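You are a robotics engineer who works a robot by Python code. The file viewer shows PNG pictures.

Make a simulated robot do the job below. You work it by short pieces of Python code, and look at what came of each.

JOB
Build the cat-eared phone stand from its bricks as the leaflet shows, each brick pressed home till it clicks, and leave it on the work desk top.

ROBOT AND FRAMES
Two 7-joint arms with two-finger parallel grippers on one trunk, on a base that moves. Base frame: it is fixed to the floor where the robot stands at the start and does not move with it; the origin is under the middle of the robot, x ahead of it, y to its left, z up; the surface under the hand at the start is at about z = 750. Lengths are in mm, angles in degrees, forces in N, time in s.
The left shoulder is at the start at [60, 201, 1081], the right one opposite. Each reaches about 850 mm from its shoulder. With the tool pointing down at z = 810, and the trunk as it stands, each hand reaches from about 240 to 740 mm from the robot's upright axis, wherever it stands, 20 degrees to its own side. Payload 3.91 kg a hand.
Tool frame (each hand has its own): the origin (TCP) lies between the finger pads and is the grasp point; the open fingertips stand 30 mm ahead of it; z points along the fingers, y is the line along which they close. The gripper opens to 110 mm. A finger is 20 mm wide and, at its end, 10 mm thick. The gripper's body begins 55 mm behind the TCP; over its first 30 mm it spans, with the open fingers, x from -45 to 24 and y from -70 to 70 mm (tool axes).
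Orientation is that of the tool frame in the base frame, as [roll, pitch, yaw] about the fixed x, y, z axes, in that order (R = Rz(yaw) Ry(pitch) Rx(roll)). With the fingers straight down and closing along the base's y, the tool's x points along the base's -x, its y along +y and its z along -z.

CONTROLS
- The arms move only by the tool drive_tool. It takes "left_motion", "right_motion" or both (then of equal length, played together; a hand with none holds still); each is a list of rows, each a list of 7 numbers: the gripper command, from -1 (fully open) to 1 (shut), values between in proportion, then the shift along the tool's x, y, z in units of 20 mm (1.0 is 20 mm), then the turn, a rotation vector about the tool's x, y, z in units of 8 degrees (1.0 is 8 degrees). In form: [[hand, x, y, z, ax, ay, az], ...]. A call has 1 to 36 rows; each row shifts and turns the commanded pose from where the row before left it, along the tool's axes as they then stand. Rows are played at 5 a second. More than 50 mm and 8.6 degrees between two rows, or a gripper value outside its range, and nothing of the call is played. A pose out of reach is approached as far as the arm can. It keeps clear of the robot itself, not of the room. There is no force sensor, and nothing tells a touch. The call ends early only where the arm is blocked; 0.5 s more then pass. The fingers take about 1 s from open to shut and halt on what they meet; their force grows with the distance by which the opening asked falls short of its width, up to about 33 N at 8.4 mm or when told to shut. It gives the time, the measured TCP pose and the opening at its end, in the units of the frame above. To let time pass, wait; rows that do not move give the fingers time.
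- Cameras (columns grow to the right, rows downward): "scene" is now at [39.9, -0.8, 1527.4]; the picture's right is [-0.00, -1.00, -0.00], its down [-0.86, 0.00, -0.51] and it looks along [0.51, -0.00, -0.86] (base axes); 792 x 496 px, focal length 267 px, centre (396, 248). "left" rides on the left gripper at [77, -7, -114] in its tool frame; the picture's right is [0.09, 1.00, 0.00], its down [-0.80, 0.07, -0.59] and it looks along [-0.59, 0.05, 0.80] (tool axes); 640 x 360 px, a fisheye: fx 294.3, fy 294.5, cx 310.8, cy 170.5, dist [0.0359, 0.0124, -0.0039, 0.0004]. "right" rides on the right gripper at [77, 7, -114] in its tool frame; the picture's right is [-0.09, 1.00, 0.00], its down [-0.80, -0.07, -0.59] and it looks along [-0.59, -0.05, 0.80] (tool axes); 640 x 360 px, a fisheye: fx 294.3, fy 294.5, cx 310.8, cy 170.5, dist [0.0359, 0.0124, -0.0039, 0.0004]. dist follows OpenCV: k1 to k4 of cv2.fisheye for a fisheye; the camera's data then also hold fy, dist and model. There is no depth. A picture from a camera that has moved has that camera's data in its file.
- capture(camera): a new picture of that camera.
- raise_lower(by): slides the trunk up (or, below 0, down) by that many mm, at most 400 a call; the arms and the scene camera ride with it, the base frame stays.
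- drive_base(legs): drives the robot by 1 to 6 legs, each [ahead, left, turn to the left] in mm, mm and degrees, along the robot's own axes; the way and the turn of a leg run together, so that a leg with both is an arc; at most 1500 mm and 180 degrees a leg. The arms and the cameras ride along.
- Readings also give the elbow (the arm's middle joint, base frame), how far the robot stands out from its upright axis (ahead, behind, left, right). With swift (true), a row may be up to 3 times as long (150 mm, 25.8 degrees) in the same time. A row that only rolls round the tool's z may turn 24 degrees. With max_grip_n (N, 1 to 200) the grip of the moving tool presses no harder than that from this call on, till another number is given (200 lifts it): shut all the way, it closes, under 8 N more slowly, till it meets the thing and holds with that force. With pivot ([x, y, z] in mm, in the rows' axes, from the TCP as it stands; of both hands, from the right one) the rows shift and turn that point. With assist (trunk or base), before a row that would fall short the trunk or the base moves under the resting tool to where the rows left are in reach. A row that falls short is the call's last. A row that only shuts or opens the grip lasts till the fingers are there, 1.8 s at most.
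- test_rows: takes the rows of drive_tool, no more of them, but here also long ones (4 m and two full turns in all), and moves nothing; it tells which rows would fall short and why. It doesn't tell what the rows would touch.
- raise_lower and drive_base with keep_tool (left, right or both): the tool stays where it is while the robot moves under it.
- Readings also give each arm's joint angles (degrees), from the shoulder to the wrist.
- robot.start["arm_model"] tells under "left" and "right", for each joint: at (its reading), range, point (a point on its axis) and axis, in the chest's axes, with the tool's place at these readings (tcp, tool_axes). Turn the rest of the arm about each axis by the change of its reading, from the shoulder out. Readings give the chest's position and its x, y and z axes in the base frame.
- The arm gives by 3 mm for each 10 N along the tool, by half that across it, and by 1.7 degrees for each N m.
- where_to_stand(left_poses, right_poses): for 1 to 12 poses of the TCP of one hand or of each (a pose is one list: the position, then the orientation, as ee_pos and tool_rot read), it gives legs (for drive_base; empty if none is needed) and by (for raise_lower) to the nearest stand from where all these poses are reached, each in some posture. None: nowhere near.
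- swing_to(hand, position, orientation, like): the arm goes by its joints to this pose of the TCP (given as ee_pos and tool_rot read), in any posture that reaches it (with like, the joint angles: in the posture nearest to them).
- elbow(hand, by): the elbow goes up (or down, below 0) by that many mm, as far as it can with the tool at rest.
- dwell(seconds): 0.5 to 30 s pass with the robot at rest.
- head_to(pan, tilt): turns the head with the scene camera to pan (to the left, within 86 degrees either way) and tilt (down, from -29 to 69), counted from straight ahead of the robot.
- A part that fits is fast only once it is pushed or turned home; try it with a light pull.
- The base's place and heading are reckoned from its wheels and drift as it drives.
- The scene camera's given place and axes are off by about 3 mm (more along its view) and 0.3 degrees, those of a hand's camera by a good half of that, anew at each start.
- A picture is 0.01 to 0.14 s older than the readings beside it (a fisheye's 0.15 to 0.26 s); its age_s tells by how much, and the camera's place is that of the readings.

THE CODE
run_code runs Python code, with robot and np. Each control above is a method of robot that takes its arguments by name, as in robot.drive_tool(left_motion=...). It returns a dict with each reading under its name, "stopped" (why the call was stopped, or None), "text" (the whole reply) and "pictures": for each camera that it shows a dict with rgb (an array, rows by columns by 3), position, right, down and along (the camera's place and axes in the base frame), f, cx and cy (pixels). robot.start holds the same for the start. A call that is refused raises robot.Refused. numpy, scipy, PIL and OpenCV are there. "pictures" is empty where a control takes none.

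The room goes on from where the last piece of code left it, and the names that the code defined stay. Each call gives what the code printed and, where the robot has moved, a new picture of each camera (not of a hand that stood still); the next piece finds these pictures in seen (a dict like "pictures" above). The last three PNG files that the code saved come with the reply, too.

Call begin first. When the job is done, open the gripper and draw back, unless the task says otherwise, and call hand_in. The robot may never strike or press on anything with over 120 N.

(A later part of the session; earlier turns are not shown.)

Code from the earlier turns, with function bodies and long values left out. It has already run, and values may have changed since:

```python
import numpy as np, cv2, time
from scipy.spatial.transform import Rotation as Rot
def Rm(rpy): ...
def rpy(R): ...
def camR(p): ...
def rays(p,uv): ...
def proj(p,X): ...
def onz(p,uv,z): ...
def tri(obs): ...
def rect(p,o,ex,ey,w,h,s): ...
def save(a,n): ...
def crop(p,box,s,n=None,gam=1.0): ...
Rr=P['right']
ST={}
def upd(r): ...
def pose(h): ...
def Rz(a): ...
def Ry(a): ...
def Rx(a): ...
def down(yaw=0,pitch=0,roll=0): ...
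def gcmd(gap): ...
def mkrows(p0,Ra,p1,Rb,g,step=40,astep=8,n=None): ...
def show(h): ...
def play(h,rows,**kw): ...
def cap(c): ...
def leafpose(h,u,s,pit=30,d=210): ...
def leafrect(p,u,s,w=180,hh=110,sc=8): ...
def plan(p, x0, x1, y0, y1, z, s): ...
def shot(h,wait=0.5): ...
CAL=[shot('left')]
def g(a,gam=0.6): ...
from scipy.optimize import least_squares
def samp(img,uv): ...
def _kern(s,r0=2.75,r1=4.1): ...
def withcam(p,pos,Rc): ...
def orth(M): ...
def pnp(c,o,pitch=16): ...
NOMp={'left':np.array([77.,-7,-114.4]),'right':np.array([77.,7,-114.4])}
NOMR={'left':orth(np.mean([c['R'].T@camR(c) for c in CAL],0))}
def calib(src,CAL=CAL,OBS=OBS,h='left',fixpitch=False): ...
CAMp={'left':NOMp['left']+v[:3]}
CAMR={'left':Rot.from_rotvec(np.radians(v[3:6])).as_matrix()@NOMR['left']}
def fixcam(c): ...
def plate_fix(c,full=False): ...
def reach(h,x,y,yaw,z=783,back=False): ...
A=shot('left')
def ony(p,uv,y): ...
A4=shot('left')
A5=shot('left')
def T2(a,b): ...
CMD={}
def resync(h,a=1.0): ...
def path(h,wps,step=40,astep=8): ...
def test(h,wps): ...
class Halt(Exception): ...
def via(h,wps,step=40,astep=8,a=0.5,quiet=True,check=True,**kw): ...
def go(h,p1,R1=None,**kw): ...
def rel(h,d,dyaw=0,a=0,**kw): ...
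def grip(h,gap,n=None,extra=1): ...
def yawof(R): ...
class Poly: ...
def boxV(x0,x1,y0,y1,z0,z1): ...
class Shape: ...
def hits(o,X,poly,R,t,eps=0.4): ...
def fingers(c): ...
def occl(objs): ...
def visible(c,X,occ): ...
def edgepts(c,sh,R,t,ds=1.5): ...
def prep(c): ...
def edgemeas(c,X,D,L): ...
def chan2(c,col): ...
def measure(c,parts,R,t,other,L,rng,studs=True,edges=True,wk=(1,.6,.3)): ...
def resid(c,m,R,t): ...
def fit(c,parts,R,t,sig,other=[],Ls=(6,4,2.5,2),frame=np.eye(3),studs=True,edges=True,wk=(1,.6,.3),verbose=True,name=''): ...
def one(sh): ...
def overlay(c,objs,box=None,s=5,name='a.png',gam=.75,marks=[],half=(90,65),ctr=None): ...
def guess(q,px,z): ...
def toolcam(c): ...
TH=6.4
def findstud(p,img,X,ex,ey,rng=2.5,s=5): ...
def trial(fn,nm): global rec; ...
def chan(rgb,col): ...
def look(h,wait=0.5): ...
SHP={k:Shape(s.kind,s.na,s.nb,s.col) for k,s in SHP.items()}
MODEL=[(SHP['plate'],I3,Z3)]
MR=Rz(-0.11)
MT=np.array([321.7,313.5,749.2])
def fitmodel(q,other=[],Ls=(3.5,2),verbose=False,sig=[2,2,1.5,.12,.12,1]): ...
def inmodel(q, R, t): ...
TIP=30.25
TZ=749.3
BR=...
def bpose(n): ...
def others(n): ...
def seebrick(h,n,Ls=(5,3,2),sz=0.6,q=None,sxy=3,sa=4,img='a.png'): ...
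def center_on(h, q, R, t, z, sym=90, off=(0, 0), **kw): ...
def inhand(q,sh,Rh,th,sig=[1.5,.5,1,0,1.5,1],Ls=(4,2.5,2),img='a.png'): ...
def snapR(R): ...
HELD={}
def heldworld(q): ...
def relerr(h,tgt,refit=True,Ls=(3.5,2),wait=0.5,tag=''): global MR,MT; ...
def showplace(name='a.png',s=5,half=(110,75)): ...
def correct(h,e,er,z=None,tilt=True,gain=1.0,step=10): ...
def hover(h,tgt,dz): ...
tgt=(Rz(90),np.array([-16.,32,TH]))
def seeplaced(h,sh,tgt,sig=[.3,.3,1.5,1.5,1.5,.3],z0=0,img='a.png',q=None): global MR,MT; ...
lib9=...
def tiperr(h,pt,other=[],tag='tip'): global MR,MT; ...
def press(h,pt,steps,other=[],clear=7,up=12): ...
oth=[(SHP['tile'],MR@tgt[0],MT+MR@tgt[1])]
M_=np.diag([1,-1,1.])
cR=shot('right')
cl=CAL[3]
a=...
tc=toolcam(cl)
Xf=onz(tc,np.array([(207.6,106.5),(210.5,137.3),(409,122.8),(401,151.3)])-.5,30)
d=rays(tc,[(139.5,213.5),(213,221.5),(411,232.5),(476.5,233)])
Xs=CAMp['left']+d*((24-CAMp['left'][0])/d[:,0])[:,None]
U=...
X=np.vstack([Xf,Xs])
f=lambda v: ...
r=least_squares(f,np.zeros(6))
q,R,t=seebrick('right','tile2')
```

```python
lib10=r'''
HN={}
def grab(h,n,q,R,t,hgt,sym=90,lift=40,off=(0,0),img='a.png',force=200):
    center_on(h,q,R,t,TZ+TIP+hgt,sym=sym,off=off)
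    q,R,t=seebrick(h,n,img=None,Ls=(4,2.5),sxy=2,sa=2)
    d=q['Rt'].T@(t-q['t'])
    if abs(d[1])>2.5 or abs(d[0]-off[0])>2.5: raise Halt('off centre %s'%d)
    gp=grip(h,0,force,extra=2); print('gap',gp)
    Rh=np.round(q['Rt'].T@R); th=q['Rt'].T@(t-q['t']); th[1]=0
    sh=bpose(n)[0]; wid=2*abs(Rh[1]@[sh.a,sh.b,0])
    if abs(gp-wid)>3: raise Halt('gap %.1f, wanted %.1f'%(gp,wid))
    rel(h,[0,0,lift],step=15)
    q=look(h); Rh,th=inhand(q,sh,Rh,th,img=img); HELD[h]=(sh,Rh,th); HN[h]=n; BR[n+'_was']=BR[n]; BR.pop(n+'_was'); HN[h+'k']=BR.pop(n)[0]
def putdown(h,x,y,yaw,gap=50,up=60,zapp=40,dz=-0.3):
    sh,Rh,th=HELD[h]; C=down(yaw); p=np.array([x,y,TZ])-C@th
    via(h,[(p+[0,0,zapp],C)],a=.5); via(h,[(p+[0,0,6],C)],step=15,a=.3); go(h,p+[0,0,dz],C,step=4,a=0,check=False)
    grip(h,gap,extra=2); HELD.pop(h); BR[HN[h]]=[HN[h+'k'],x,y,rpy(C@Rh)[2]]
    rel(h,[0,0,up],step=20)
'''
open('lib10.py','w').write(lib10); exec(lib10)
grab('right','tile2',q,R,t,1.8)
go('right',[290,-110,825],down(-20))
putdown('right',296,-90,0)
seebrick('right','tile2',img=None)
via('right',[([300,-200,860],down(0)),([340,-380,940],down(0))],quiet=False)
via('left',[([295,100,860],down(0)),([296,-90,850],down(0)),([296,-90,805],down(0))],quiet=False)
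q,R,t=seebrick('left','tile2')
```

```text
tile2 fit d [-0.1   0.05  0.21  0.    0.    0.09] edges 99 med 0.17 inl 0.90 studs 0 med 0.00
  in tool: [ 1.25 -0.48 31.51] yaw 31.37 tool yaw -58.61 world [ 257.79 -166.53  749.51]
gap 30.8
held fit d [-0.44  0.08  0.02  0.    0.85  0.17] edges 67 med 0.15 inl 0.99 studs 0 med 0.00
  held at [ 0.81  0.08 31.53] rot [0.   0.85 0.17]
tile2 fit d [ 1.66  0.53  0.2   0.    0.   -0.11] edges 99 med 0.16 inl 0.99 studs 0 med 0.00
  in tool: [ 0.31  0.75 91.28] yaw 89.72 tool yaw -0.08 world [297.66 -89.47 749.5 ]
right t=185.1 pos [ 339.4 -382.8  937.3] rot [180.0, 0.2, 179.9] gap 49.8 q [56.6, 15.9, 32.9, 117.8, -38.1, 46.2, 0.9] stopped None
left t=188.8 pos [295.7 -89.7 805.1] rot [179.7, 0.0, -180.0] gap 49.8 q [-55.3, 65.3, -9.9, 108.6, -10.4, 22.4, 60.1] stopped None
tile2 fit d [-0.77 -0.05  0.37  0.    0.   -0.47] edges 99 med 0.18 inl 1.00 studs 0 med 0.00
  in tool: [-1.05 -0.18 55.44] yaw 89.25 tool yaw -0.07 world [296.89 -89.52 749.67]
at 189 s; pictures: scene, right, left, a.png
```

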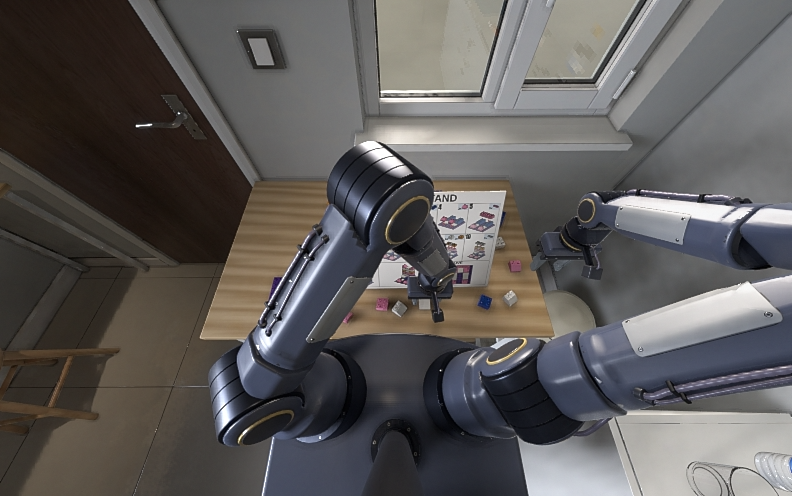

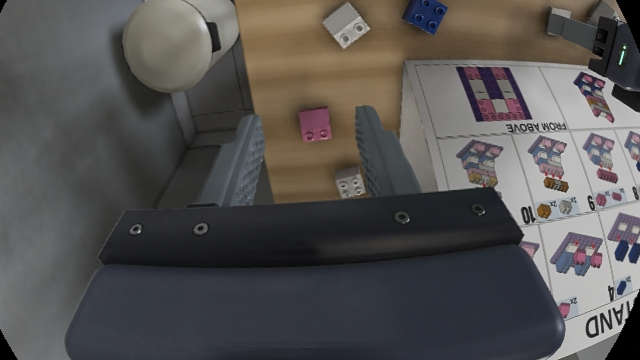

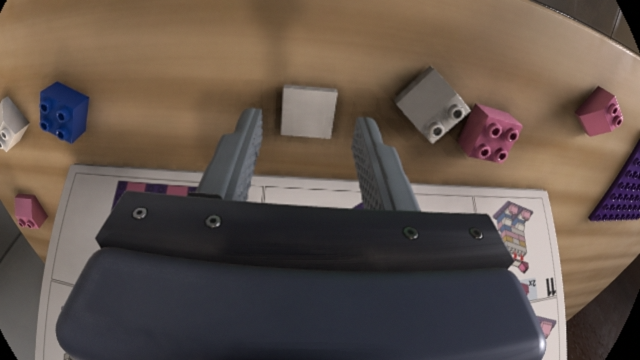

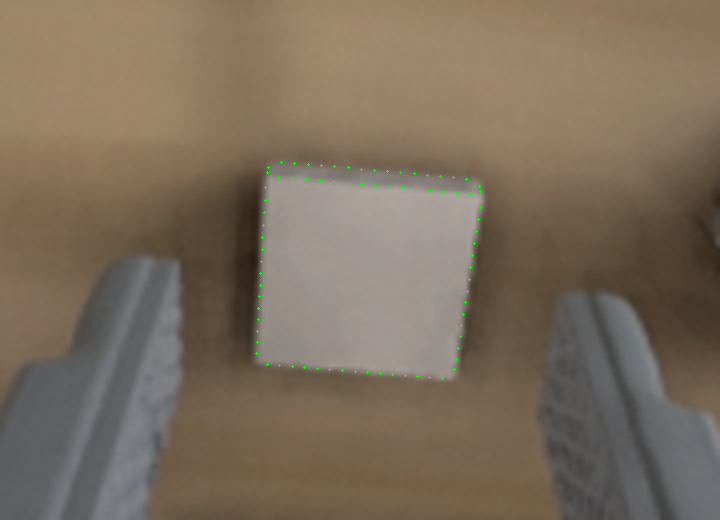

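```python
lib11=r'''
def inhand(q,sh,Rh,th,sig=[1.5,.4,.8,0,.4,.3],Ls=(4,2.5,2),img='a.png'):
    tc=toolcam(q); R,t,inf=fit(tc,one(sh),Rh,th,sig,Ls=Ls,name='held',wk=(1,.6,1))
    if img: overlay(tc,[(sh,R,t)],name=img,s=5,half=(80,65))
    print('  held at',t,'rot',np.degrees(Rot.from_matrix(R@Rh.T).as_rotvec())); return R,t
def align(h,tgt,z=5.5,tol=0.45,n=4,bias=(0,0),zfirst=8):
    b=np.array([bias[0],bias[1],0])
    e,er=relerr(h,tgt,tag='hover'); correct(h,e-b,er,z=zfirst)
    e,er=relerr(h,tgt,tag='near ')
    if np.abs((e-b)[:2]).max()>1.6: correct(h,e-b,er,z=zfirst); e,er=relerr(h,tgt,tag='near ')
    for i in range(n):
        correct(h,e-b,er*(1 if abs(er[2])>.35 else 0),z=z,tilt=False,gain=.8); e,er=relerr(h,tgt,tag='align')
        if np.abs((e-b)[:2]).max()<tol and abs(er[2])<.5: break
    return e,er
def sink(h,tgt,e,steps):
    z=e[2]
    for s in steps:
        rel(h,[0,0,s-z],step=2.5); z=s; e,er=relerr(h,tgt,tag=' cmd %4.1f'%s)
    sink.z=z
    return e,er
def release(h,zfrom,gap=44,up=16,e=None):
    rel(h,[0,0,(e[2] if e is not None else 0)-0.5-zfrom],step=4); grip(h,gap,extra=2); HELD.pop(h); rel(h,[0,0,up],step=10)
'''
open('lib11.py','w').write(lib11); exec(lib11)
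grab('left','tile2',q,R,t,2.8,img=None)
print(rpy(down(0)@HELD['left'][1]))
tgt=(Rz(90),np.array([-16.,-32,TH]))
p1,R1=hover('left',tgt,12)
via('left',[([296,-90,850],down(0)),([295,100,850],down(0)),(p1+[0,0,40],R1),(p1,R1)])
e,er=align('left',tgt,bias=(.35,-.1))
e,er=sink('left',tgt,e,[3,1,-1])
showplace()
```

```text
tile2 fit d [0.62 0.29 0.39 0.   0.   0.28] edges 99 med 0.17 inl 1.00 studs 0 med 0.00
  in tool: [ 0.79 -0.64 33.9 ] yaw 89.53 tool yaw -0.51 world [297.5  -89.23 749.69]
gap 30.7
held fit d [-0.07  0.08 -0.02  0.    0.06 -0.05] edges 67 med 0.16 inl 0.96 studs 0 med 0.00
  held at [ 0.72  0.08 33.88] rot [ 0.    0.06 -0.05]
[ 0.06 -0.   90.05]
hover err [ 2.06  0.28 12.67] rot [-0.07  0.1  -0.11] | over 0.3 slip [ 0.   -0.02 -0.2 ] -0.2 | st 27 0.05 ed 0.43 M [321.4  313.42] -0.30
near  err [-0.69 -0.32  8.28] rot [-0.06  0.14 -0.11] | over 0.0 slip [ 0.03 -0.01 -0.22] -0.2 | st 25 0.06 ed 0.39 M [322.14 313.16] -0.28
align err [-0.31  0.35  5.24] rot [-0.09  0.11 -0.09] | over 0.4 slip [ 0.03 -0.01 -0.2 ] -0.2 | st 24 0.05 ed 0.38 M [321.37 312.99] -0.33
align err [-0.31  0.35  5.3 ] rot [-0.1   0.11 -0.1 ] | over 0.2 slip [ 0.03 -0.01 -0.21] -0.2 | st 24 0.05 ed 0.36 M [321.37 313.  ] -0.32
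align err [-0.48 -0.87  4.83] rot [-0.1   0.09 -0.07] | over -0.8 slip [ 0.03 -0.01 -0.21] -0.2 | st 27 0.08 ed 0.42 M [320.56 312.63] -0.31
align err [ 0.33 -0.12  6.48] rot [-0.07  0.09 -0.09] | over -0.1 slip [ 0.03 -0.   -0.23] -0.3 | st 25 0.05 ed 0.41 M [321.43 313.25] -0.23
 cmd  3.0 err [0.61 0.05 2.57] rot [-0.1   0.13  0.13] | over 0.3 slip [ 0.03 -0.01 -0.21] -0.3 | st 27 0.07 ed 0.41 M [321.23 313.05] -0.53
 cmd  1.0 err [0.62 0.02 2.14] rot [0.   0.04 0.15] | over 1.9 slip [ 0.03 -0.01 -0.21] -0.3 | st 27 0.06 ed 0.42 M [321.25 313.1 ] -0.54
 cmd -1.0 err [0.61 0.04 1.76] rot [-0.1   0.03  0.15] | over 2.6 slip [ 0.03 -0.01 -0.23] -0.3 | st 26 0.06 ed 0.39 M [321.59 313.34] -0.58
at 205 s; pictures: scene, left, a.png
```

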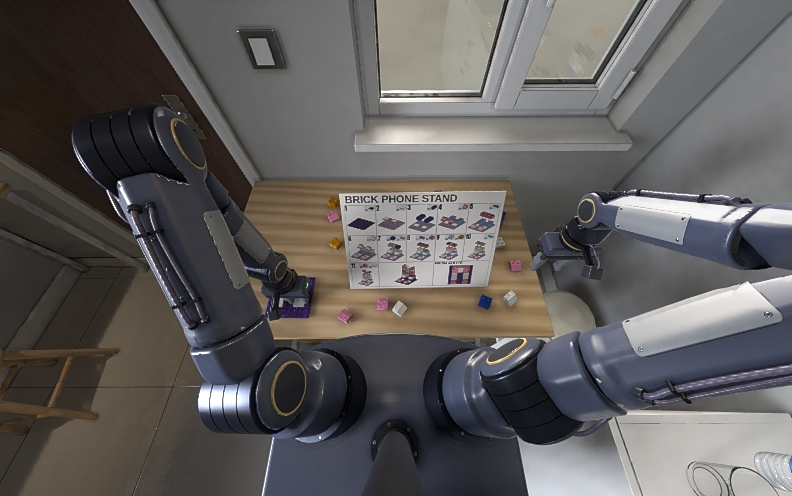

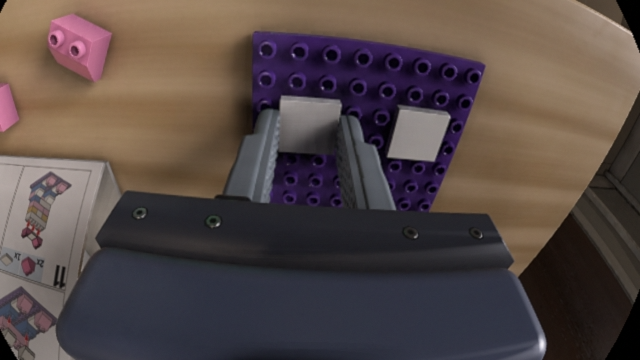

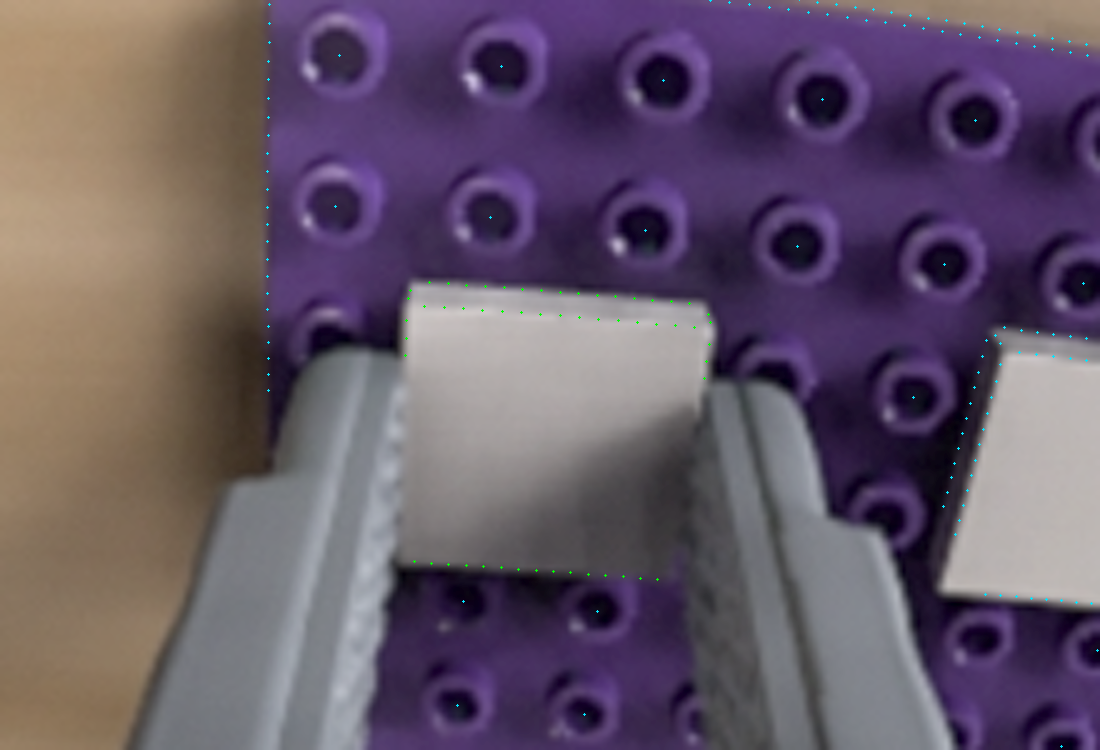

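```python
release('left',sink.z,e=e)
grip('left',0)
oth=[(SHP['tile'],MR@tgt[0],MT+MR@tgt[1])]
press('left',[-16,-32,12.8],[0,-3,-6,-9,-1.5],other=oth)
grip('left',50)
seeplaced('left',SHP['tile'],tgt,z0=0,img=None)
MODEL.append((SHP['tile'],tgt[0],tgt[1]))
go('left',[330,340,880],down(0))
for h in('left','right'): print(test(h,[([250,450 if h=='left' else -420,1000],down(0)),([130,460 if h=='left' else -430,1000],down(0))]))
```

```text
tip [-1.37 -0.85  6.73] | over 0.2 | st 29 0.07 M [320.62 314.08] -0.11
  cmd 0 [-0.07  0.51  1.55] | over 1.6 | st 29 0.07 M [321.07 313.27] -0.05
  cmd -3 [-0.14  0.5   0.11] | over 2.9 | st 29 0.04 M [321.44 313.82] -0.06
  cmd -6 [-0.12  0.49 -0.05] | over 5.7 | st 29 0.04 M [321.42 313.78] -0.05
  cmd -9 [-0.12  0.49 -0.11] | over 9.0 | st 29 0.05 M [321.26 313.75] -0.14
  cmd -2 [-0.12  0.5   0.16] | over 2.0 | st 29 0.04 M [321.49 312.99] -0.12
placed err [-0.08 -0.08  0.78] rot [ 0.16 -0.18  0.02] ed 99 0.13 st 0 0.00 M [320.76 312.77 749.46] -0.15
every row is in reach
every row is in reach
at 219 s; pictures: scene, left
```

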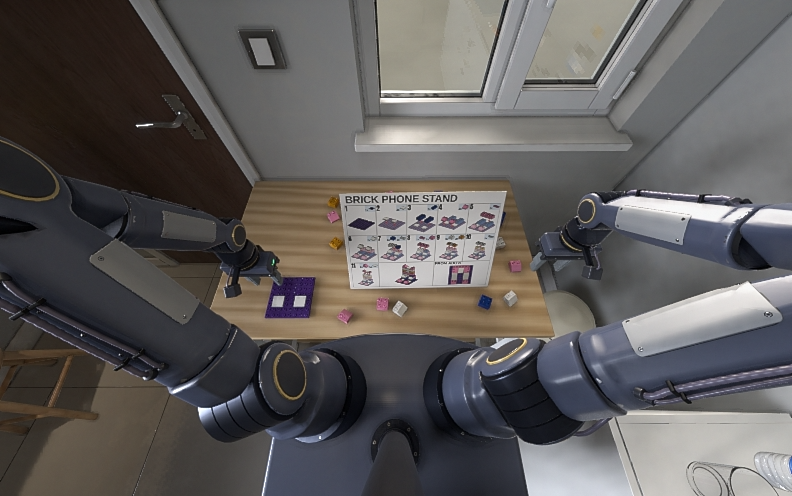

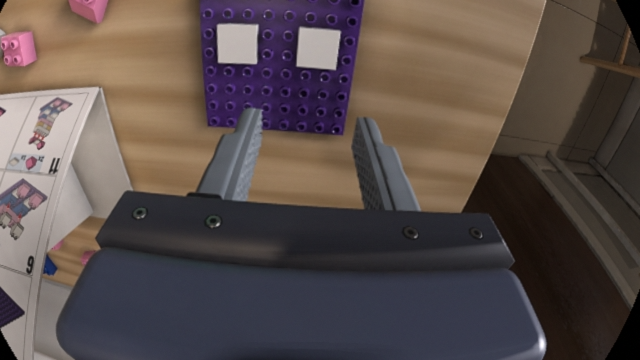

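```python
via('left',[([250,420,1020],down(0)),([170,430,1050],down(0))],quiet=False)
via('right',[([260,-400,1030],down(0)),([175,-410,1080],down(0))],quiet=False)
print(ST['stands out'],ST['left_elbow'],ST['right_elbow'],ST['trunk travel left (down, up)'],ST['robot x, y, heading'])
```

```text
left t=221.6 pos [ 168.8  428.2 1048.6] rot [180.0, 0.2, 179.9] gap 50.0 q [30.1, -21.2, -17.9, 124.1, -22.2, 62.5, -39.8] stopped None
right t=224.1 pos [ 176.5 -408.8 1080.4] rot [180.0, 0.2, 179.9] gap 49.8 q [67.0, -25.1, 12.6, 122.5, -6.4, 65.6, -53.0] stopped None
[287.0, 287.0, 485.0, 465.0] [-43.3, 252.5, 1399.7] [4.9, -182.3, 1413.8] [-524.0, 66.0] [2.3, 4.1, 0.1]
at 224 s; pictures: scene, right, left
```

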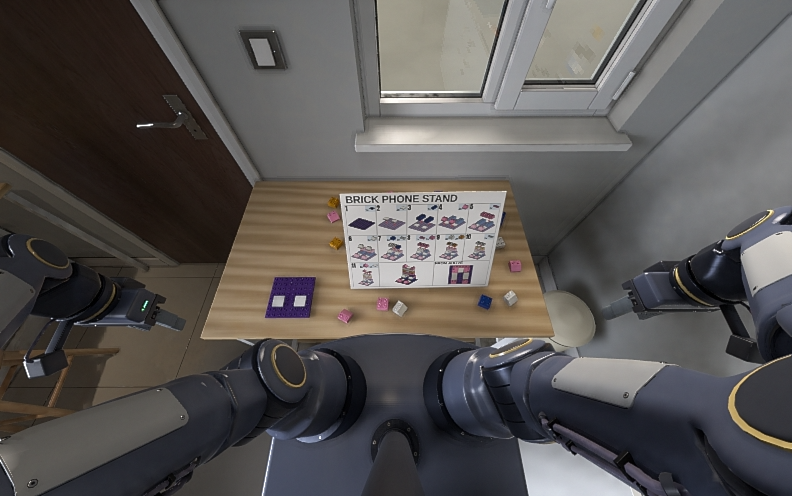

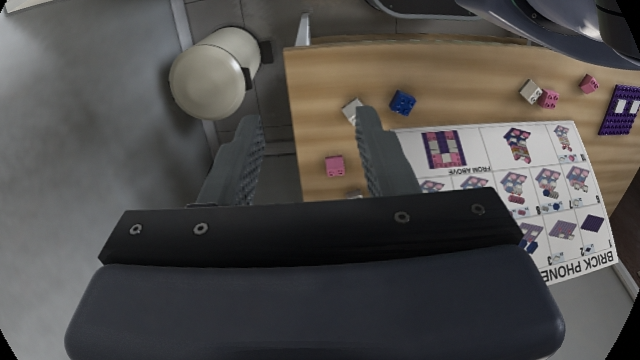

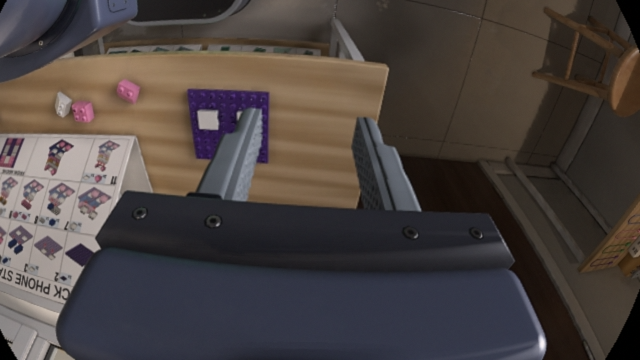

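```python
lib12=r'''
AM=robot.start['arm_model']
def fk(h,q,chest):
    m=AM[h]; R=np.eye(3); t=np.zeros(3); pts=[]
    for i in range(7):
        p=np.array(m['point'][i]); a=np.array(m['axis'][i]); a=a/np.linalg.norm(a)
        pts.append(R@p+t)
        Ri=Rot.from_rotvec(a*np.radians(q[i]-m['at'][i])).as_matrix()
        t=t+R@(p-Ri@p); R=R@Ri
    pts.append(R@np.array(m['tcp'])+t)
    return np.array(pts)+chest,R@orth(np.array(m['tool_axes']).T)
_u,_s=np.meshgrid(np.linspace(0,428,44),np.linspace(0,303,31))
LEAF=np.array([348.,139,750])+_u.reshape(-1,1)*np.array([0.012,-1,0])+_s.reshape(-1,1)*np.array([.49,0,.872])
def segd(P_,a,b):
    d=b-a; s=np.clip((P_-a)@d/(d@d),0,1); return np.linalg.norm(P_-a-s[:,None]*d,axis=1).min()
def clear(pts,R):
    cam=pts[7]+R@[77,0,-114]
    return dict(upper=segd(LEAF,pts[1],pts[3]),fore=segd(LEAF,pts[3],pts[5]),hand=segd(LEAF,pts[5],pts[7]),cam=segd(LEAF,cam,cam+1),sill=770-max(pts[5][0],pts[6][0]))
def ik(h,p,R,chest,q0,we=0.003):
    lo,hi=np.array(AM[h]['range']).T
    def f(q):
        pts,Rq=fk(h,q,chest); return np.r_[pts[7]-p,np.degrees(Rot.from_matrix(R.T@Rq).as_rotvec())*3,we*(1700-pts[3][2])]
    r=least_squares(f,np.clip(q0,lo+1,hi-1),bounds=(lo,hi)); return r.x,np.abs(r.fun[:6]).max()
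def nowclear(h):
    pts,R=fk(h,ST[h+'_joint angles'],np.array(ST['chest position'])); c=clear(pts,R)
    print(' clear',{k:int(v) for k,v in c.items()},'elbow',pts[3].round(),'fk err',(pts[7]-ST[h+'_ee_pos']).round(1)); return c
'''
open('lib12.py','w').write(lib12); exec(lib12)
nowclear('left');nowclear('right')
for nm,h,x,y,yaw in [('ps','left',620,100,30),('w26','left',694,125,-9),('p26','left',650,1,15),('p26','right',650,1,15),('p24','right',611,-97,15),('b24','right',675,-165,0),('w24','right',630,-260,-10),('b24','right',598,-368,-22),('tile','right',690,-392,-18),('gold','left',680,220,-20)]:
    for dx in (0,25):
        s=''
        for pit in (0,8,16):
            ch=np.array([2.5+dx,0.3,1145]); qq,err=ik(h,np.array([x,y,785.]),down(yaw,pit),ch,[0,60,0,50,0,50,0]); c=clear(*fk(h,qq,ch))
            s+=' | pit%d err%.0f q4=%.0f fore%.0f cam%.0f'%(pit,err,qq[3],c['fore'],c['cam'])
        print(nm,h,dx,s)
```

```text
clear {'upper': 420, 'fore': 502, 'hand': 421, 'cam': 517, 'sill': 604} elbow [ -48.  254. 1399.] fk err [-1.8  1.3  1.4]
 clear {'upper': 419, 'fore': 443, 'hand': 340, 'cam': 457, 'sill': 596} elbow [   1. -181. 1415.] fk err [-2.4  0.8  1.4]
ps left 0  | pit0 err0 q4=50 fore64 cam105 | pit8 err0 q4=58 fore54 cam100 | pit16 err0 q4=64 fore38 cam96
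ps left 25  | pit0 err0 q4=59 fore74 cam105 | pit8 err0 q4=66 fore61 cam100 | pit16 err0 q4=71 fore44 cam96
w26 left 0  | pit0 err3 q4=2 fore28 cam158 | pit8 err0 q4=29 fore61 cam155 | pit16 err0 q4=43 fore63 cam150
w26 left 25  | pit0 err0 q4=27 fore72 cam162 | pit8 err0 q4=43 fore82 cam155 | pit16 err0 q4=54 fore77 cam150
p26 left 0  | pit0 err0 q4=18 fore42 cam124 | pit8 err0 q4=35 fore49 cam117 | pit16 err0 q4=46 fore41 cam112
p26 left 25  | pit0 err0 q4=36 fore67 cam124 | pit8 err0 q4=47 fore63 cam117 | pit16 err0 q4=55 fore50 cam112
p26 right 0  | pit0 err0 q4=18 fore41 cam124 | pit8 err0 q4=38 fore52 cam117 | pit16 err0 q4=50 fore44 cam112
p26 right 25  | pit0 err0 q4=35 fore66 cam124 | pit8 err0 q4=49 fore65 cam117 | pit16 err0 q4=59 fore52 cam112
p24 right 0  | pit0 err0 q4=53 fore60 cam89 | pit8 err0 q4=63 fore47 cam82 | pit16 err0 q4=71 fore29 cam77
p24 right 25  | pit0 err0 q4=62 fore68 cam89 | pit8 err0 q4=70 fore53 cam82 | pit16 err0 q4=78 fore33 cam77
b24 right 0  | pit0 err0 q4=25 fore58 cam142 | pit8 err0 q4=42 fore66 cam134 | pit16 err0 q4=53 fore59 cam130
b24 right 25  | pit0 err0 q4=40 fore82 cam142 | pit8 err0 q4=52 fore80 cam134 | pit16 err0 q4=62 fore69 cam130
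w24 right 0  | pit0 err0 q4=48 fore65 cam103 | pit8 err0 q4=59 fore56 cam96 | pit16 err0 q4=67 fore39 cam91
w24 right 25  | pit0 err0 q4=58 fore76 cam103 | pit8 err0 q4=67 fore63 cam96 | pit16 err0 q4=74 fore45 cam91
b24 right 0  | pit0 err0 q4=52 fore76 cam93 | pit8 err0 q4=62 fore66 cam84 | pit16 err0 q4=70 fore52 cam78
b24 right 25  | pit0 err0 q4=61 fore83 cam93 | pit8 err0 q4=69 fore70 cam84 | pit16 err0 q4=77 fore54 cam78
tile right 0  | pit0 err13 q4=2 fore51 cam160 | pit8 err0 q4=7 fore53 cam167 | pit16 err0 q4=33 fore70 cam162
tile right 25  | pit0 err1 q4=2 fore51 cam174 | pit8 err0 q4=31 fore82 cam167 | pit16 err0 q4=45 fore84 cam162
gold left 0  | pit0 err0 q4=21 fore95 cam187 | pit8 err0 q4=38 fore109 cam185 | pit16 err0 q4=49 fore114 cam185
gold left 25  | pit0 err0 q4=38 fore114 cam187 | pit8 err0 q4=50 fore120 cam185 | pit16 err0 q4=59 fore121 cam185
at 224 s; pictures: none, as the robot has not moved
```

```python
for z in (30,80,150):
    print(z,'A5',onz(A5,np.array([(622,0),(680,80),(715,150),(721,190),(712,240)])/2.5,z)[:,:2].round().tolist())
    print(z,'A4',onz(A4,np.array([(637,0),(657,45),(663,85),(650,135)])/2.5,z)[:,:2].round().tolist())
    print(z,'A ',onz(A,[(262,36),(225,39),(203,45),(190,60)],z)[:,:2].round().tolist())
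print('top A',onz(A,[(268,63),(215,64),(190,72),(180,92),(220,172),(286,172)],250)[:,:2].round().tolist())
print('shelf edge',onz(A5,np.array([(1090,178),(900,260),(700,350)])/2.5,50).round().tolist(),onz(A4,np.array([(1012,57),(800,148),(625,232)])/2.5,50).round().tolist())
ims=[]
for pan,tilt in[(-85,55),(85,55)]:
    upd(robot.head_to(pan=pan,tilt=tilt)); p=cap('scene'); ims.append(p); 
upd(robot.head_to(pan=0,tilt=59.6))
save(np.vstack([g(p['rgb'],.8) for p in ims]),'a.png'); HR,HL=ims
```

```text
30 A5 [[0.0, 225.0], [86.0, 228.0], [157.0, 219.0], [194.0, 203.0], [234.0, 168.0]]
30 A4 [[112.0, 228.0], [161.0, 216.0], [201.0, 196.0], [242.0, 149.0]]
30 A  [[45.0, 228.0], [-89.0, 236.0], [-177.0, 226.0], [-246.0, 176.0]]
80 A5 [[-1.0, 237.0], [78.0, 240.0], [144.0, 232.0], [178.0, 218.0], [215.0, 185.0]]
80 A4 [[102.0, 245.0], [148.0, 235.0], [185.0, 216.0], [223.0, 172.0]]
80 A  [[56.0, 246.0], [-71.0, 253.0], [-155.0, 244.0], [-221.0, 196.0]]
150 A5 [[-2.0, 255.0], [67.0, 258.0], [125.0, 251.0], [155.0, 238.0], [188.0, 209.0]]
150 A4 [[89.0, 270.0], [130.0, 261.0], [163.0, 243.0], [197.0, 205.0]]
150 A  [[71.0, 270.0], [-47.0, 277.0], [-124.0, 269.0], [-185.0, 225.0]]
top A [[96.0, 222.0], [-61.0, 240.0], [-147.0, 226.0], [-205.0, 163.0], [-179.0, -211.0], [84.0, -229.0]]
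shelf edge [[333.0, 517.0, 50.0], [331.0, 320.0, 50.0], [327.0, 96.0, 50.0]] [[330.0, 518.0, 50.0], [327.0, 284.0, 50.0], [322.0, 57.0, 50.0]]
at 231 s; pictures: scene, a.png
```

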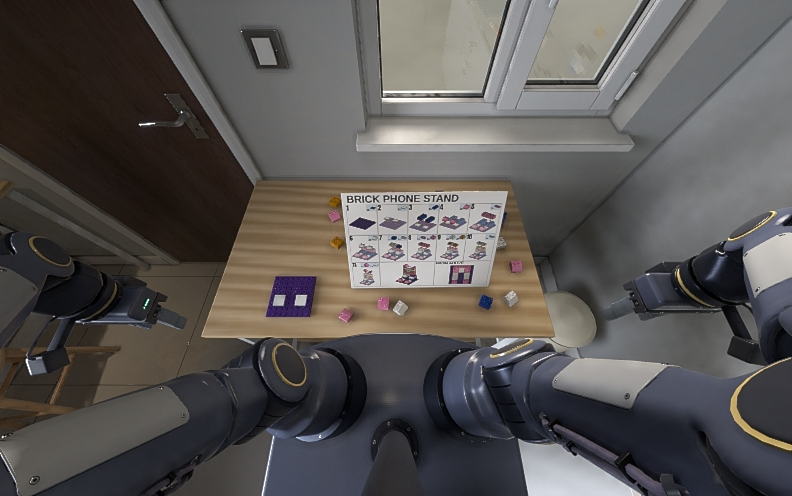

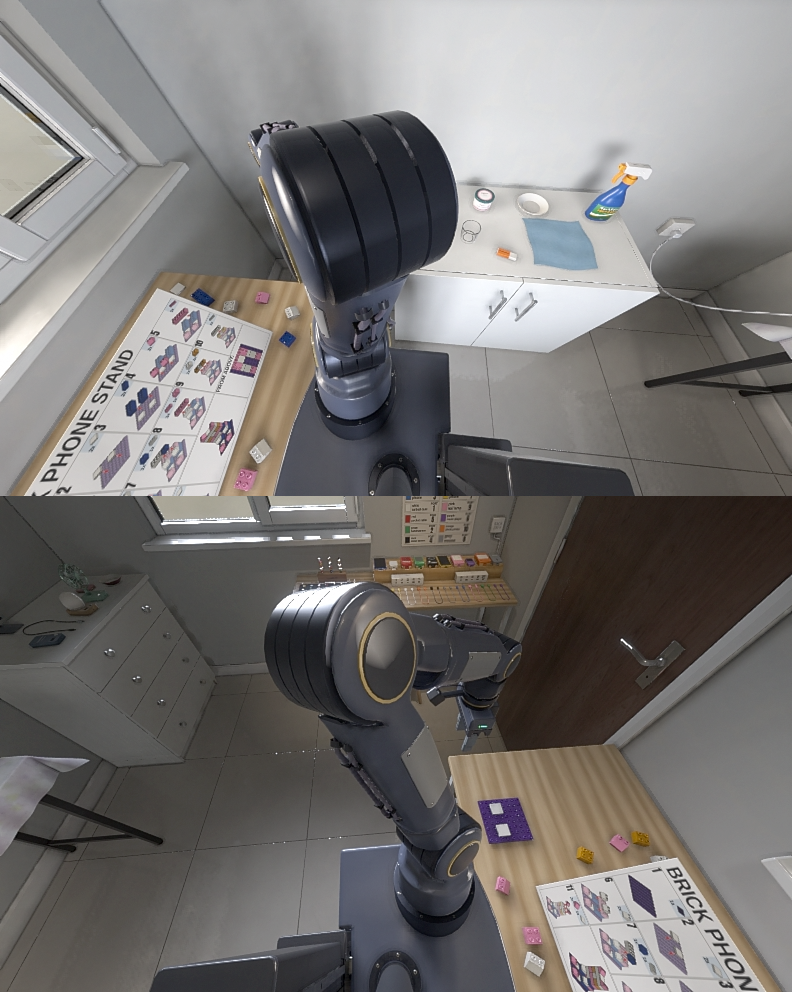

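```python
print('cabinet',onz(HR,[(395,345),(550,350)],0), 'ironing feet',onz(HR,[(647,383)],0),onz(HL,[(160,343)],0))
lib13=r'''
_fk=fk if not hasattr(fk,'rot') else _fk
def fk(h,q,chest):
    pts,R=_fk(h,q,np.zeros(3)); C=Rz(chest[3]) if len(chest)>3 else np.eye(3)
    return pts@C.T+np.array(chest[:3]),C@R
fk.rot=True
def chestnow(): return np.r_[ST['chest position'],np.degrees(np.arctan2(ST['chest axes'][0][1],ST['chest axes'][0][0]))]
def nowclear(h):
    pts,R=fk(h,ST[h+'_joint angles'],chestnow()); c=clear(pts,R)
    print(' clear',{k:int(v) for k,v in c.items()},'elbow',pts[3].round(),'q',np.round(ST[h+'_joint angles']).astype(int).tolist(),'fk err',(pts[7]-ST[h+'_ee_pos']).round(1)); return c
'''
open('lib13.py','w').write(lib13); exec(lib13)
ch=np.array([-15,-60,1145,75.])
for nm,x,y,yaw,z in [('ps',620,100,30,785),('w26',694,125,-9,785),('w26',694,125,81,785),('p26',677,8,15,785),('p24',611,-97,15,785),('p24',611,-97,105,785),('b24',692,-165,0,785),('w24',643,-262,-10,785),('b24',598,-368,-22,785),('tile',690,-392,-18,785),('w22',500,-348,-20,785),('hi',660,-300,0,1080),('hi',660,0,0,1080),('st',450,260,0,785),('st',450,480,0,785),('st',560,400,0,785),('st',560,480,60,785),('st',320,480,60,785)]:
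    qq,err=ik('right',np.array([x,y,z*1.]),down(yaw,0),ch,[70,40,0,80,0,50,0]); c=clear(*fk('right',qq,ch))
    print(nm,'err%.0f'%err,qq.round(),{k:int(v) for k,v in c.items()})
```

```text
cabinet [[  17.74 -480.56    0.  ]
 [-837.36 -528.89    0.  ]] ironing feet [-1297.4   -404.41     0.  ] [-1304.48   607.09     0.  ]
ps err0 [ 48.  53. -14.  85.  -0.  26. -10.] {'upper': 238, 'fore': 101, 'hand': 125, 'cam': 105, 'sill': 150}
w26 err0 [ 50.  60. -13.  63.  -0.  41.  29.] {'upper': 204, 'fore': 137, 'hand': 198, 'cam': 162, 'sill': 76}
w26 err0 [ 50.  60. -13.  63.  -0.  41. -61.] {'upper': 204, 'fore': 137, 'hand': 198, 'cam': 217, 'sill': 76}
p26 err0 [ 63.  53. -10.  76.  -0.  32.  -7.] {'upper': 222, 'fore': 138, 'hand': 180, 'cam': 147, 'sill': 93}
p24 err0 [ 78.  46.  -5.  93.   0.  21. -21.] {'upper': 243, 'fore': 96, 'hand': 114, 'cam': 88, 'sill': 159}
p24 err0 [  78.   46.   -5.   93.   -0.   21. -111.] {'upper': 243, 'fore': 96, 'hand': 114, 'cam': 170, 'sill': 159}
b24 err0 [ 87.  54.  -1.  70.  -0.  36. -12.] {'upper': 213, 'fore': 141, 'hand': 193, 'cam': 156, 'sill': 78}
w24 err0 [102.  52.   4.  74.  -0.  34. -15.] {'upper': 226, 'fore': 109, 'hand': 143, 'cam': 114, 'sill': 127}
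b24 err0 [117.  55.   9.  70.  -0.  37. -16.] {'upper': 229, 'fore': 85, 'hand': 126, 'cam': 92, 'sill': 172}
tile err0 [111.  69.   7.  36.  -0.  57. -16.] {'upper': 148, 'fore': 98, 'hand': 216, 'cam': 175, 'sill': 80}
w22 err0 [125.  49.  12.  92.  -0.  21. -24.] {'upper': 270, 'fore': 51, 'hand': 59, 'cam': 32, 'sill': 270}
hi err0 [111.  24.  10.  66.   0.  70. -28.] {'upper': 318, 'fore': 310, 'hand': 171, 'cam': 197, 'sill': 110}
hi err0 [ 45.  17. -26.  82.  -0.  63.   7.] {'upper': 325, 'fore': 314, 'hand': 174, 'cam': 198, 'sill': 110}
st err0 [ 14.  59. -21.  96.  -0.  19.  51.] {'upper': 283, 'fore': 123, 'hand': 121, 'cam': 131, 'sill': 320}
st err0 [  9.  83. -20.  38.  -0.  55.  64.] {'upper': 241, 'fore': 237, 'hand': 341, 'cam': 344, 'sill': 320}
st err0 [ 21.  77. -19.  43.  -0.  53.  51.] {'upper': 199, 'fore': 171, 'hand': 269, 'cam': 264, 'sill': 210}
st err9 [ 22.  96. -16.   2.  -3.  72.  -4.] {'upper': 150, 'fore': 149, 'hand': 331, 'cam': 273, 'sill': 217}
st err0 [ -6.  80. -20.  57.   0.  45.  17.] {'upper': 307, 'fore': 314, 'hand': 343, 'cam': 303, 'sill': 450}
at 231 s; pictures: none, as the robot has not moved
```

```python
def base(r):
    upd(r); resync('left'); resync('right'); print(ST['robot x, y, heading'],ST['stopped'],ST['stands out'],ST['chest position'],'t',ST['time'])
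base(robot.raise_lower(by=62))
base(robot.drive_base(legs=[[-62,-60,0]]))
base(robot.drive_base(legs=[[0,0,75]]))
upd(robot.head_to(pan=-75,tilt=59.6))
show('left');show('right')
```

```text
[2.3, 4.1, 0.1] None [287.0, 287.0, 485.0, 464.0] [-0.0, 0.6, 1142.0] t 232.4
[-59.9, -58.0, -0.2] None [287.0, 287.0, 486.0, 463.0] [-59.8, -57.5, 1141.1] t 233.6
[-59.7, -61.6, 75.5] None [287.0, 287.0, 485.0, 464.0] [-60.1, -59.9, 1142.3] t 237.1
left t=239.0 pos [-433.3  210.6 1110.1] rot [-180.0, 0.1, -104.6] gap 50.0 q [30.6, -21.0, -17.5, 124.1, -22.0, 62.3, -39.9] stopped None
right t=239.0 pos [ 379.     7.2 1143.1] rot [180.0, 0.2, -104.6] gap 49.8 q [66.8, -25.3, 12.5, 122.4, -6.5, 65.9, -52.9] stopped None
at 239 s; pictures: scene, right, left
```

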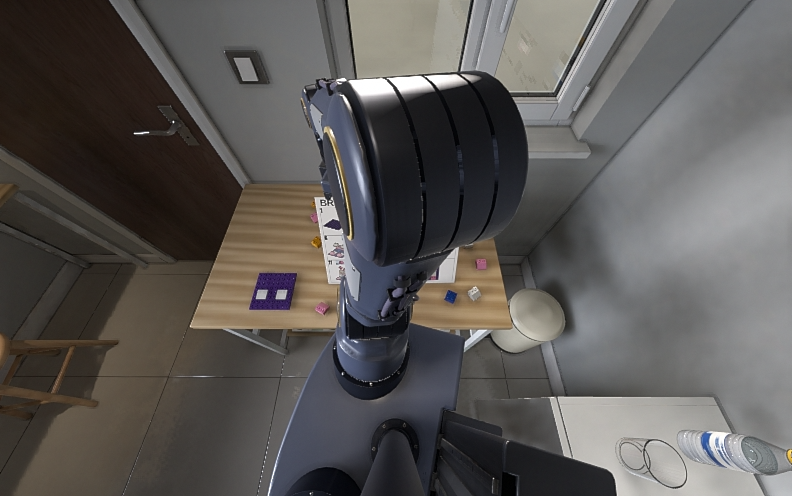

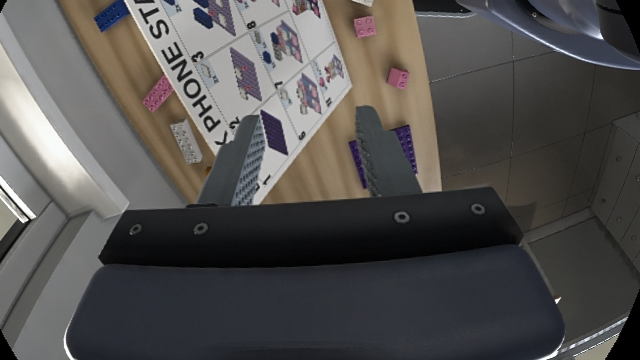

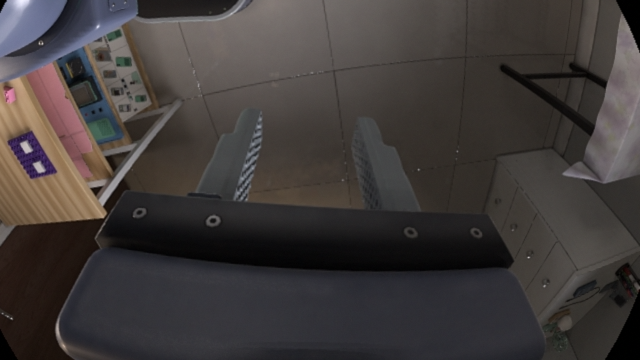

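```python
a=np.radians(75.5)
base(robot.drive_base(legs=[[45*np.cos(a),-45*np.sin(a),0]]))
via('right',[([430,200,1100],down(40)),([360,320,900],down(20))],quiet=False); nowclear('right')
q=look('right')
R,t,inf=fit(q,MODEL,MR,MT,[8,8,2,.2,.2,3],Ls=(12,8,5,3,2),studs=False)
overlay(q,[(s_,R@a_,t+R@b_) for s_,a_,b_ in MODEL],s=4,half=(120,80)); print(t,rpy(R),MT,rpy(MR))
```

```text
[-14.3, -61.1, 75.4] None [287.0, 287.0, 485.0, 465.0] [-15.0, -59.8, 1142.4] t 240.3
right t=243.7 pos [358.5 321.1 900.4] rot [-179.8, -0.1, -160.2] gap 49.8 q [33.7, 47.9, 31.7, 102.3, -61.8, 50.1, 91.9] stopped None
 clear {'upper': 273, 'fore': 220, 'hand': 191, 'cam': 239, 'sill': 410} elbow [ 449.   97. 1308.] q [34, 48, 32, 102, -62, 50, 92] fk err [ 1.4 -2.1  2.7]
 fit d [-0.42  2.96 -0.46 -0.05  0.01  0.05] edges 204 med 0.08 inl 0.93 studs 0 med 0.00
[320.34 315.73 748.84] [-0.05  0.01 -0.1 ] [320.76 312.77 749.3 ] [ 0.    0.   -0.15]
at 244 s; pictures: scene, right, left, a.png
```

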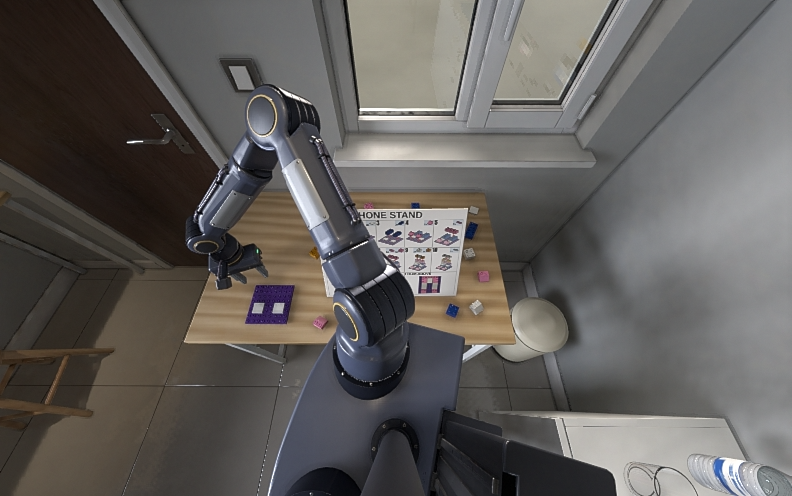

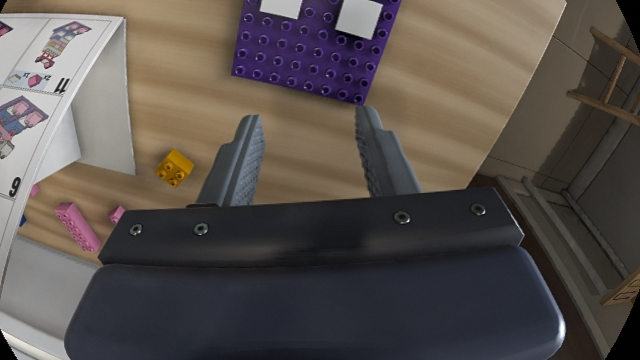

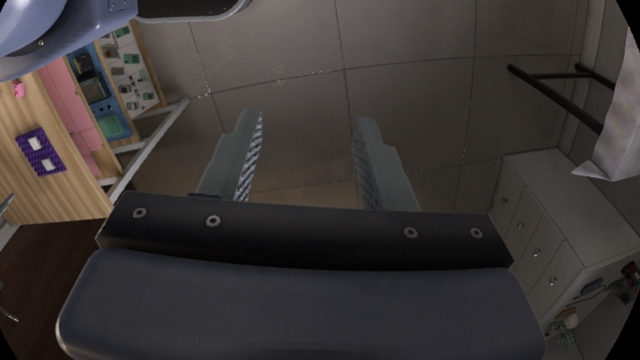

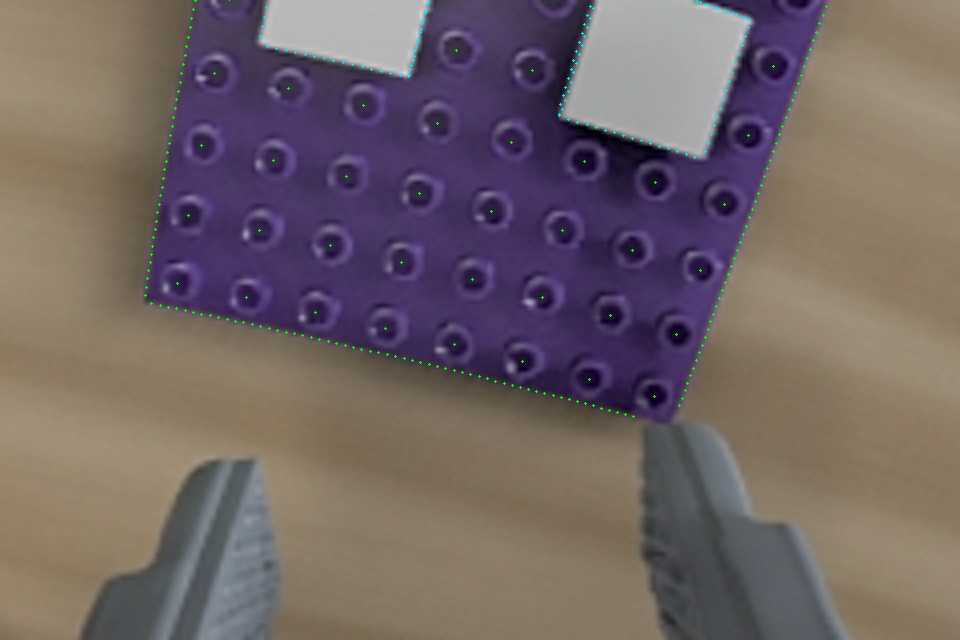

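```python
BR.update({'g2':['g22',681.5,222,-24],'w26':['w26',694.5,126,79.2],'p26':['p26',676.5,11,18],'ps3':['pslope',626.4,98,132],'ps4':['pslope',617,217,35],
 'p24':['p24',612,-95,-74],'b24b':['b24',695,-160,0],'w24':['w24',644,-260,-12],'b24a':['b24',600,-364,-26.6],'tile3':['tile',699,-391,-18]})
via('right',[([430,290,1085],down(10)),([650,-160,1085],down(0))],quiet=False); nowclear('right')
upd(robot.elbow(hand='right',by=100)); nowclear('right'); resync('right',.5)
go('right',[655,-160,950],down(0)); nowclear('right')
q=look('right')
for n in ('b24b','w24','p24','b24a','tile3'):
    u=proj(q,bpose(n)[2])
    if 10<u[1]<170: seebrick('right',n,q=q,Ls=(7,4,2.5),sxy=5,img=None)
overlay(q,[bpose(n) for n in('b24b','w24','p24','p26','tile3','b24a')],box=(40,0,560,140),s=3);
```

```text
right t=249.2 pos [ 652.9 -158.  1082.4] rot [179.8, 0.1, -179.8] gap 49.8 q [102.5, 14.1, 17.7, 82.1, -5.9, 64.4, -9.2] stopped None
 clear {'upper': 325, 'fore': 312, 'hand': 165, 'cam': 197, 'sill': 119} elbow [ 372. -119. 1423.] q [102, 14, 18, 82, -6, 64, -9] fk err [-2.2 -2.7  1.3]
 clear {'upper': 326, 'fore': 312, 'hand': 166, 'cam': 197, 'sill': 119} elbow [ 371. -119. 1423.] q [102, 14, 18, 82, -6, 64, -9] fk err [-2.2 -2.6  1.9]
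 clear {'upper': 304, 'fore': 207, 'hand': 152, 'cam': 91, 'sill': 117} elbow [ 429. -144. 1372.] q [100, 28, 16, 87, -11, 46, -6] fk err [ 0.3 -0.4  1.8]
b24b fit d [ 3.13 -1.25 -0.1   0.    0.    0.37] edges 155 med 0.18 inl 0.97 studs 8 med 0.16
  in tool: [-45.7    1.8  200.32] yaw 0.37 tool yaw -0.24 world [ 698.13 -161.25  749.2 ]
w24 fit d [ 4.04 -2.25 -0.19  0.    0.   -0.57] edges 197 med 0.19 inl 0.86 studs 8 med 0.10
  in tool: [  3.95 -99.41 199.96] yaw -12.57 tool yaw -0.24 world [ 648.04 -262.25  749.11]
b24a fit d [ 4.52 -0.7  -0.06  0.    0.    0.04] edges 188 med 0.15 inl 0.94 studs 8 med 0.08
  in tool: [  47.04 -202.05  199.37] yaw -26.56 tool yaw -0.24 world [ 604.52 -364.7   749.24]
tile3 fit d [ 4.77  0.68  0.02  0.    0.   -3.98] edges 120 med 0.14 inl 0.68 studs 0 med 0.00
  in tool: [ -52.32 -227.24  199.05] yaw -21.98 tool yaw -0.24 world [ 703.77 -390.32  749.32]
at 251 s; pictures: scene, right, a.png
```

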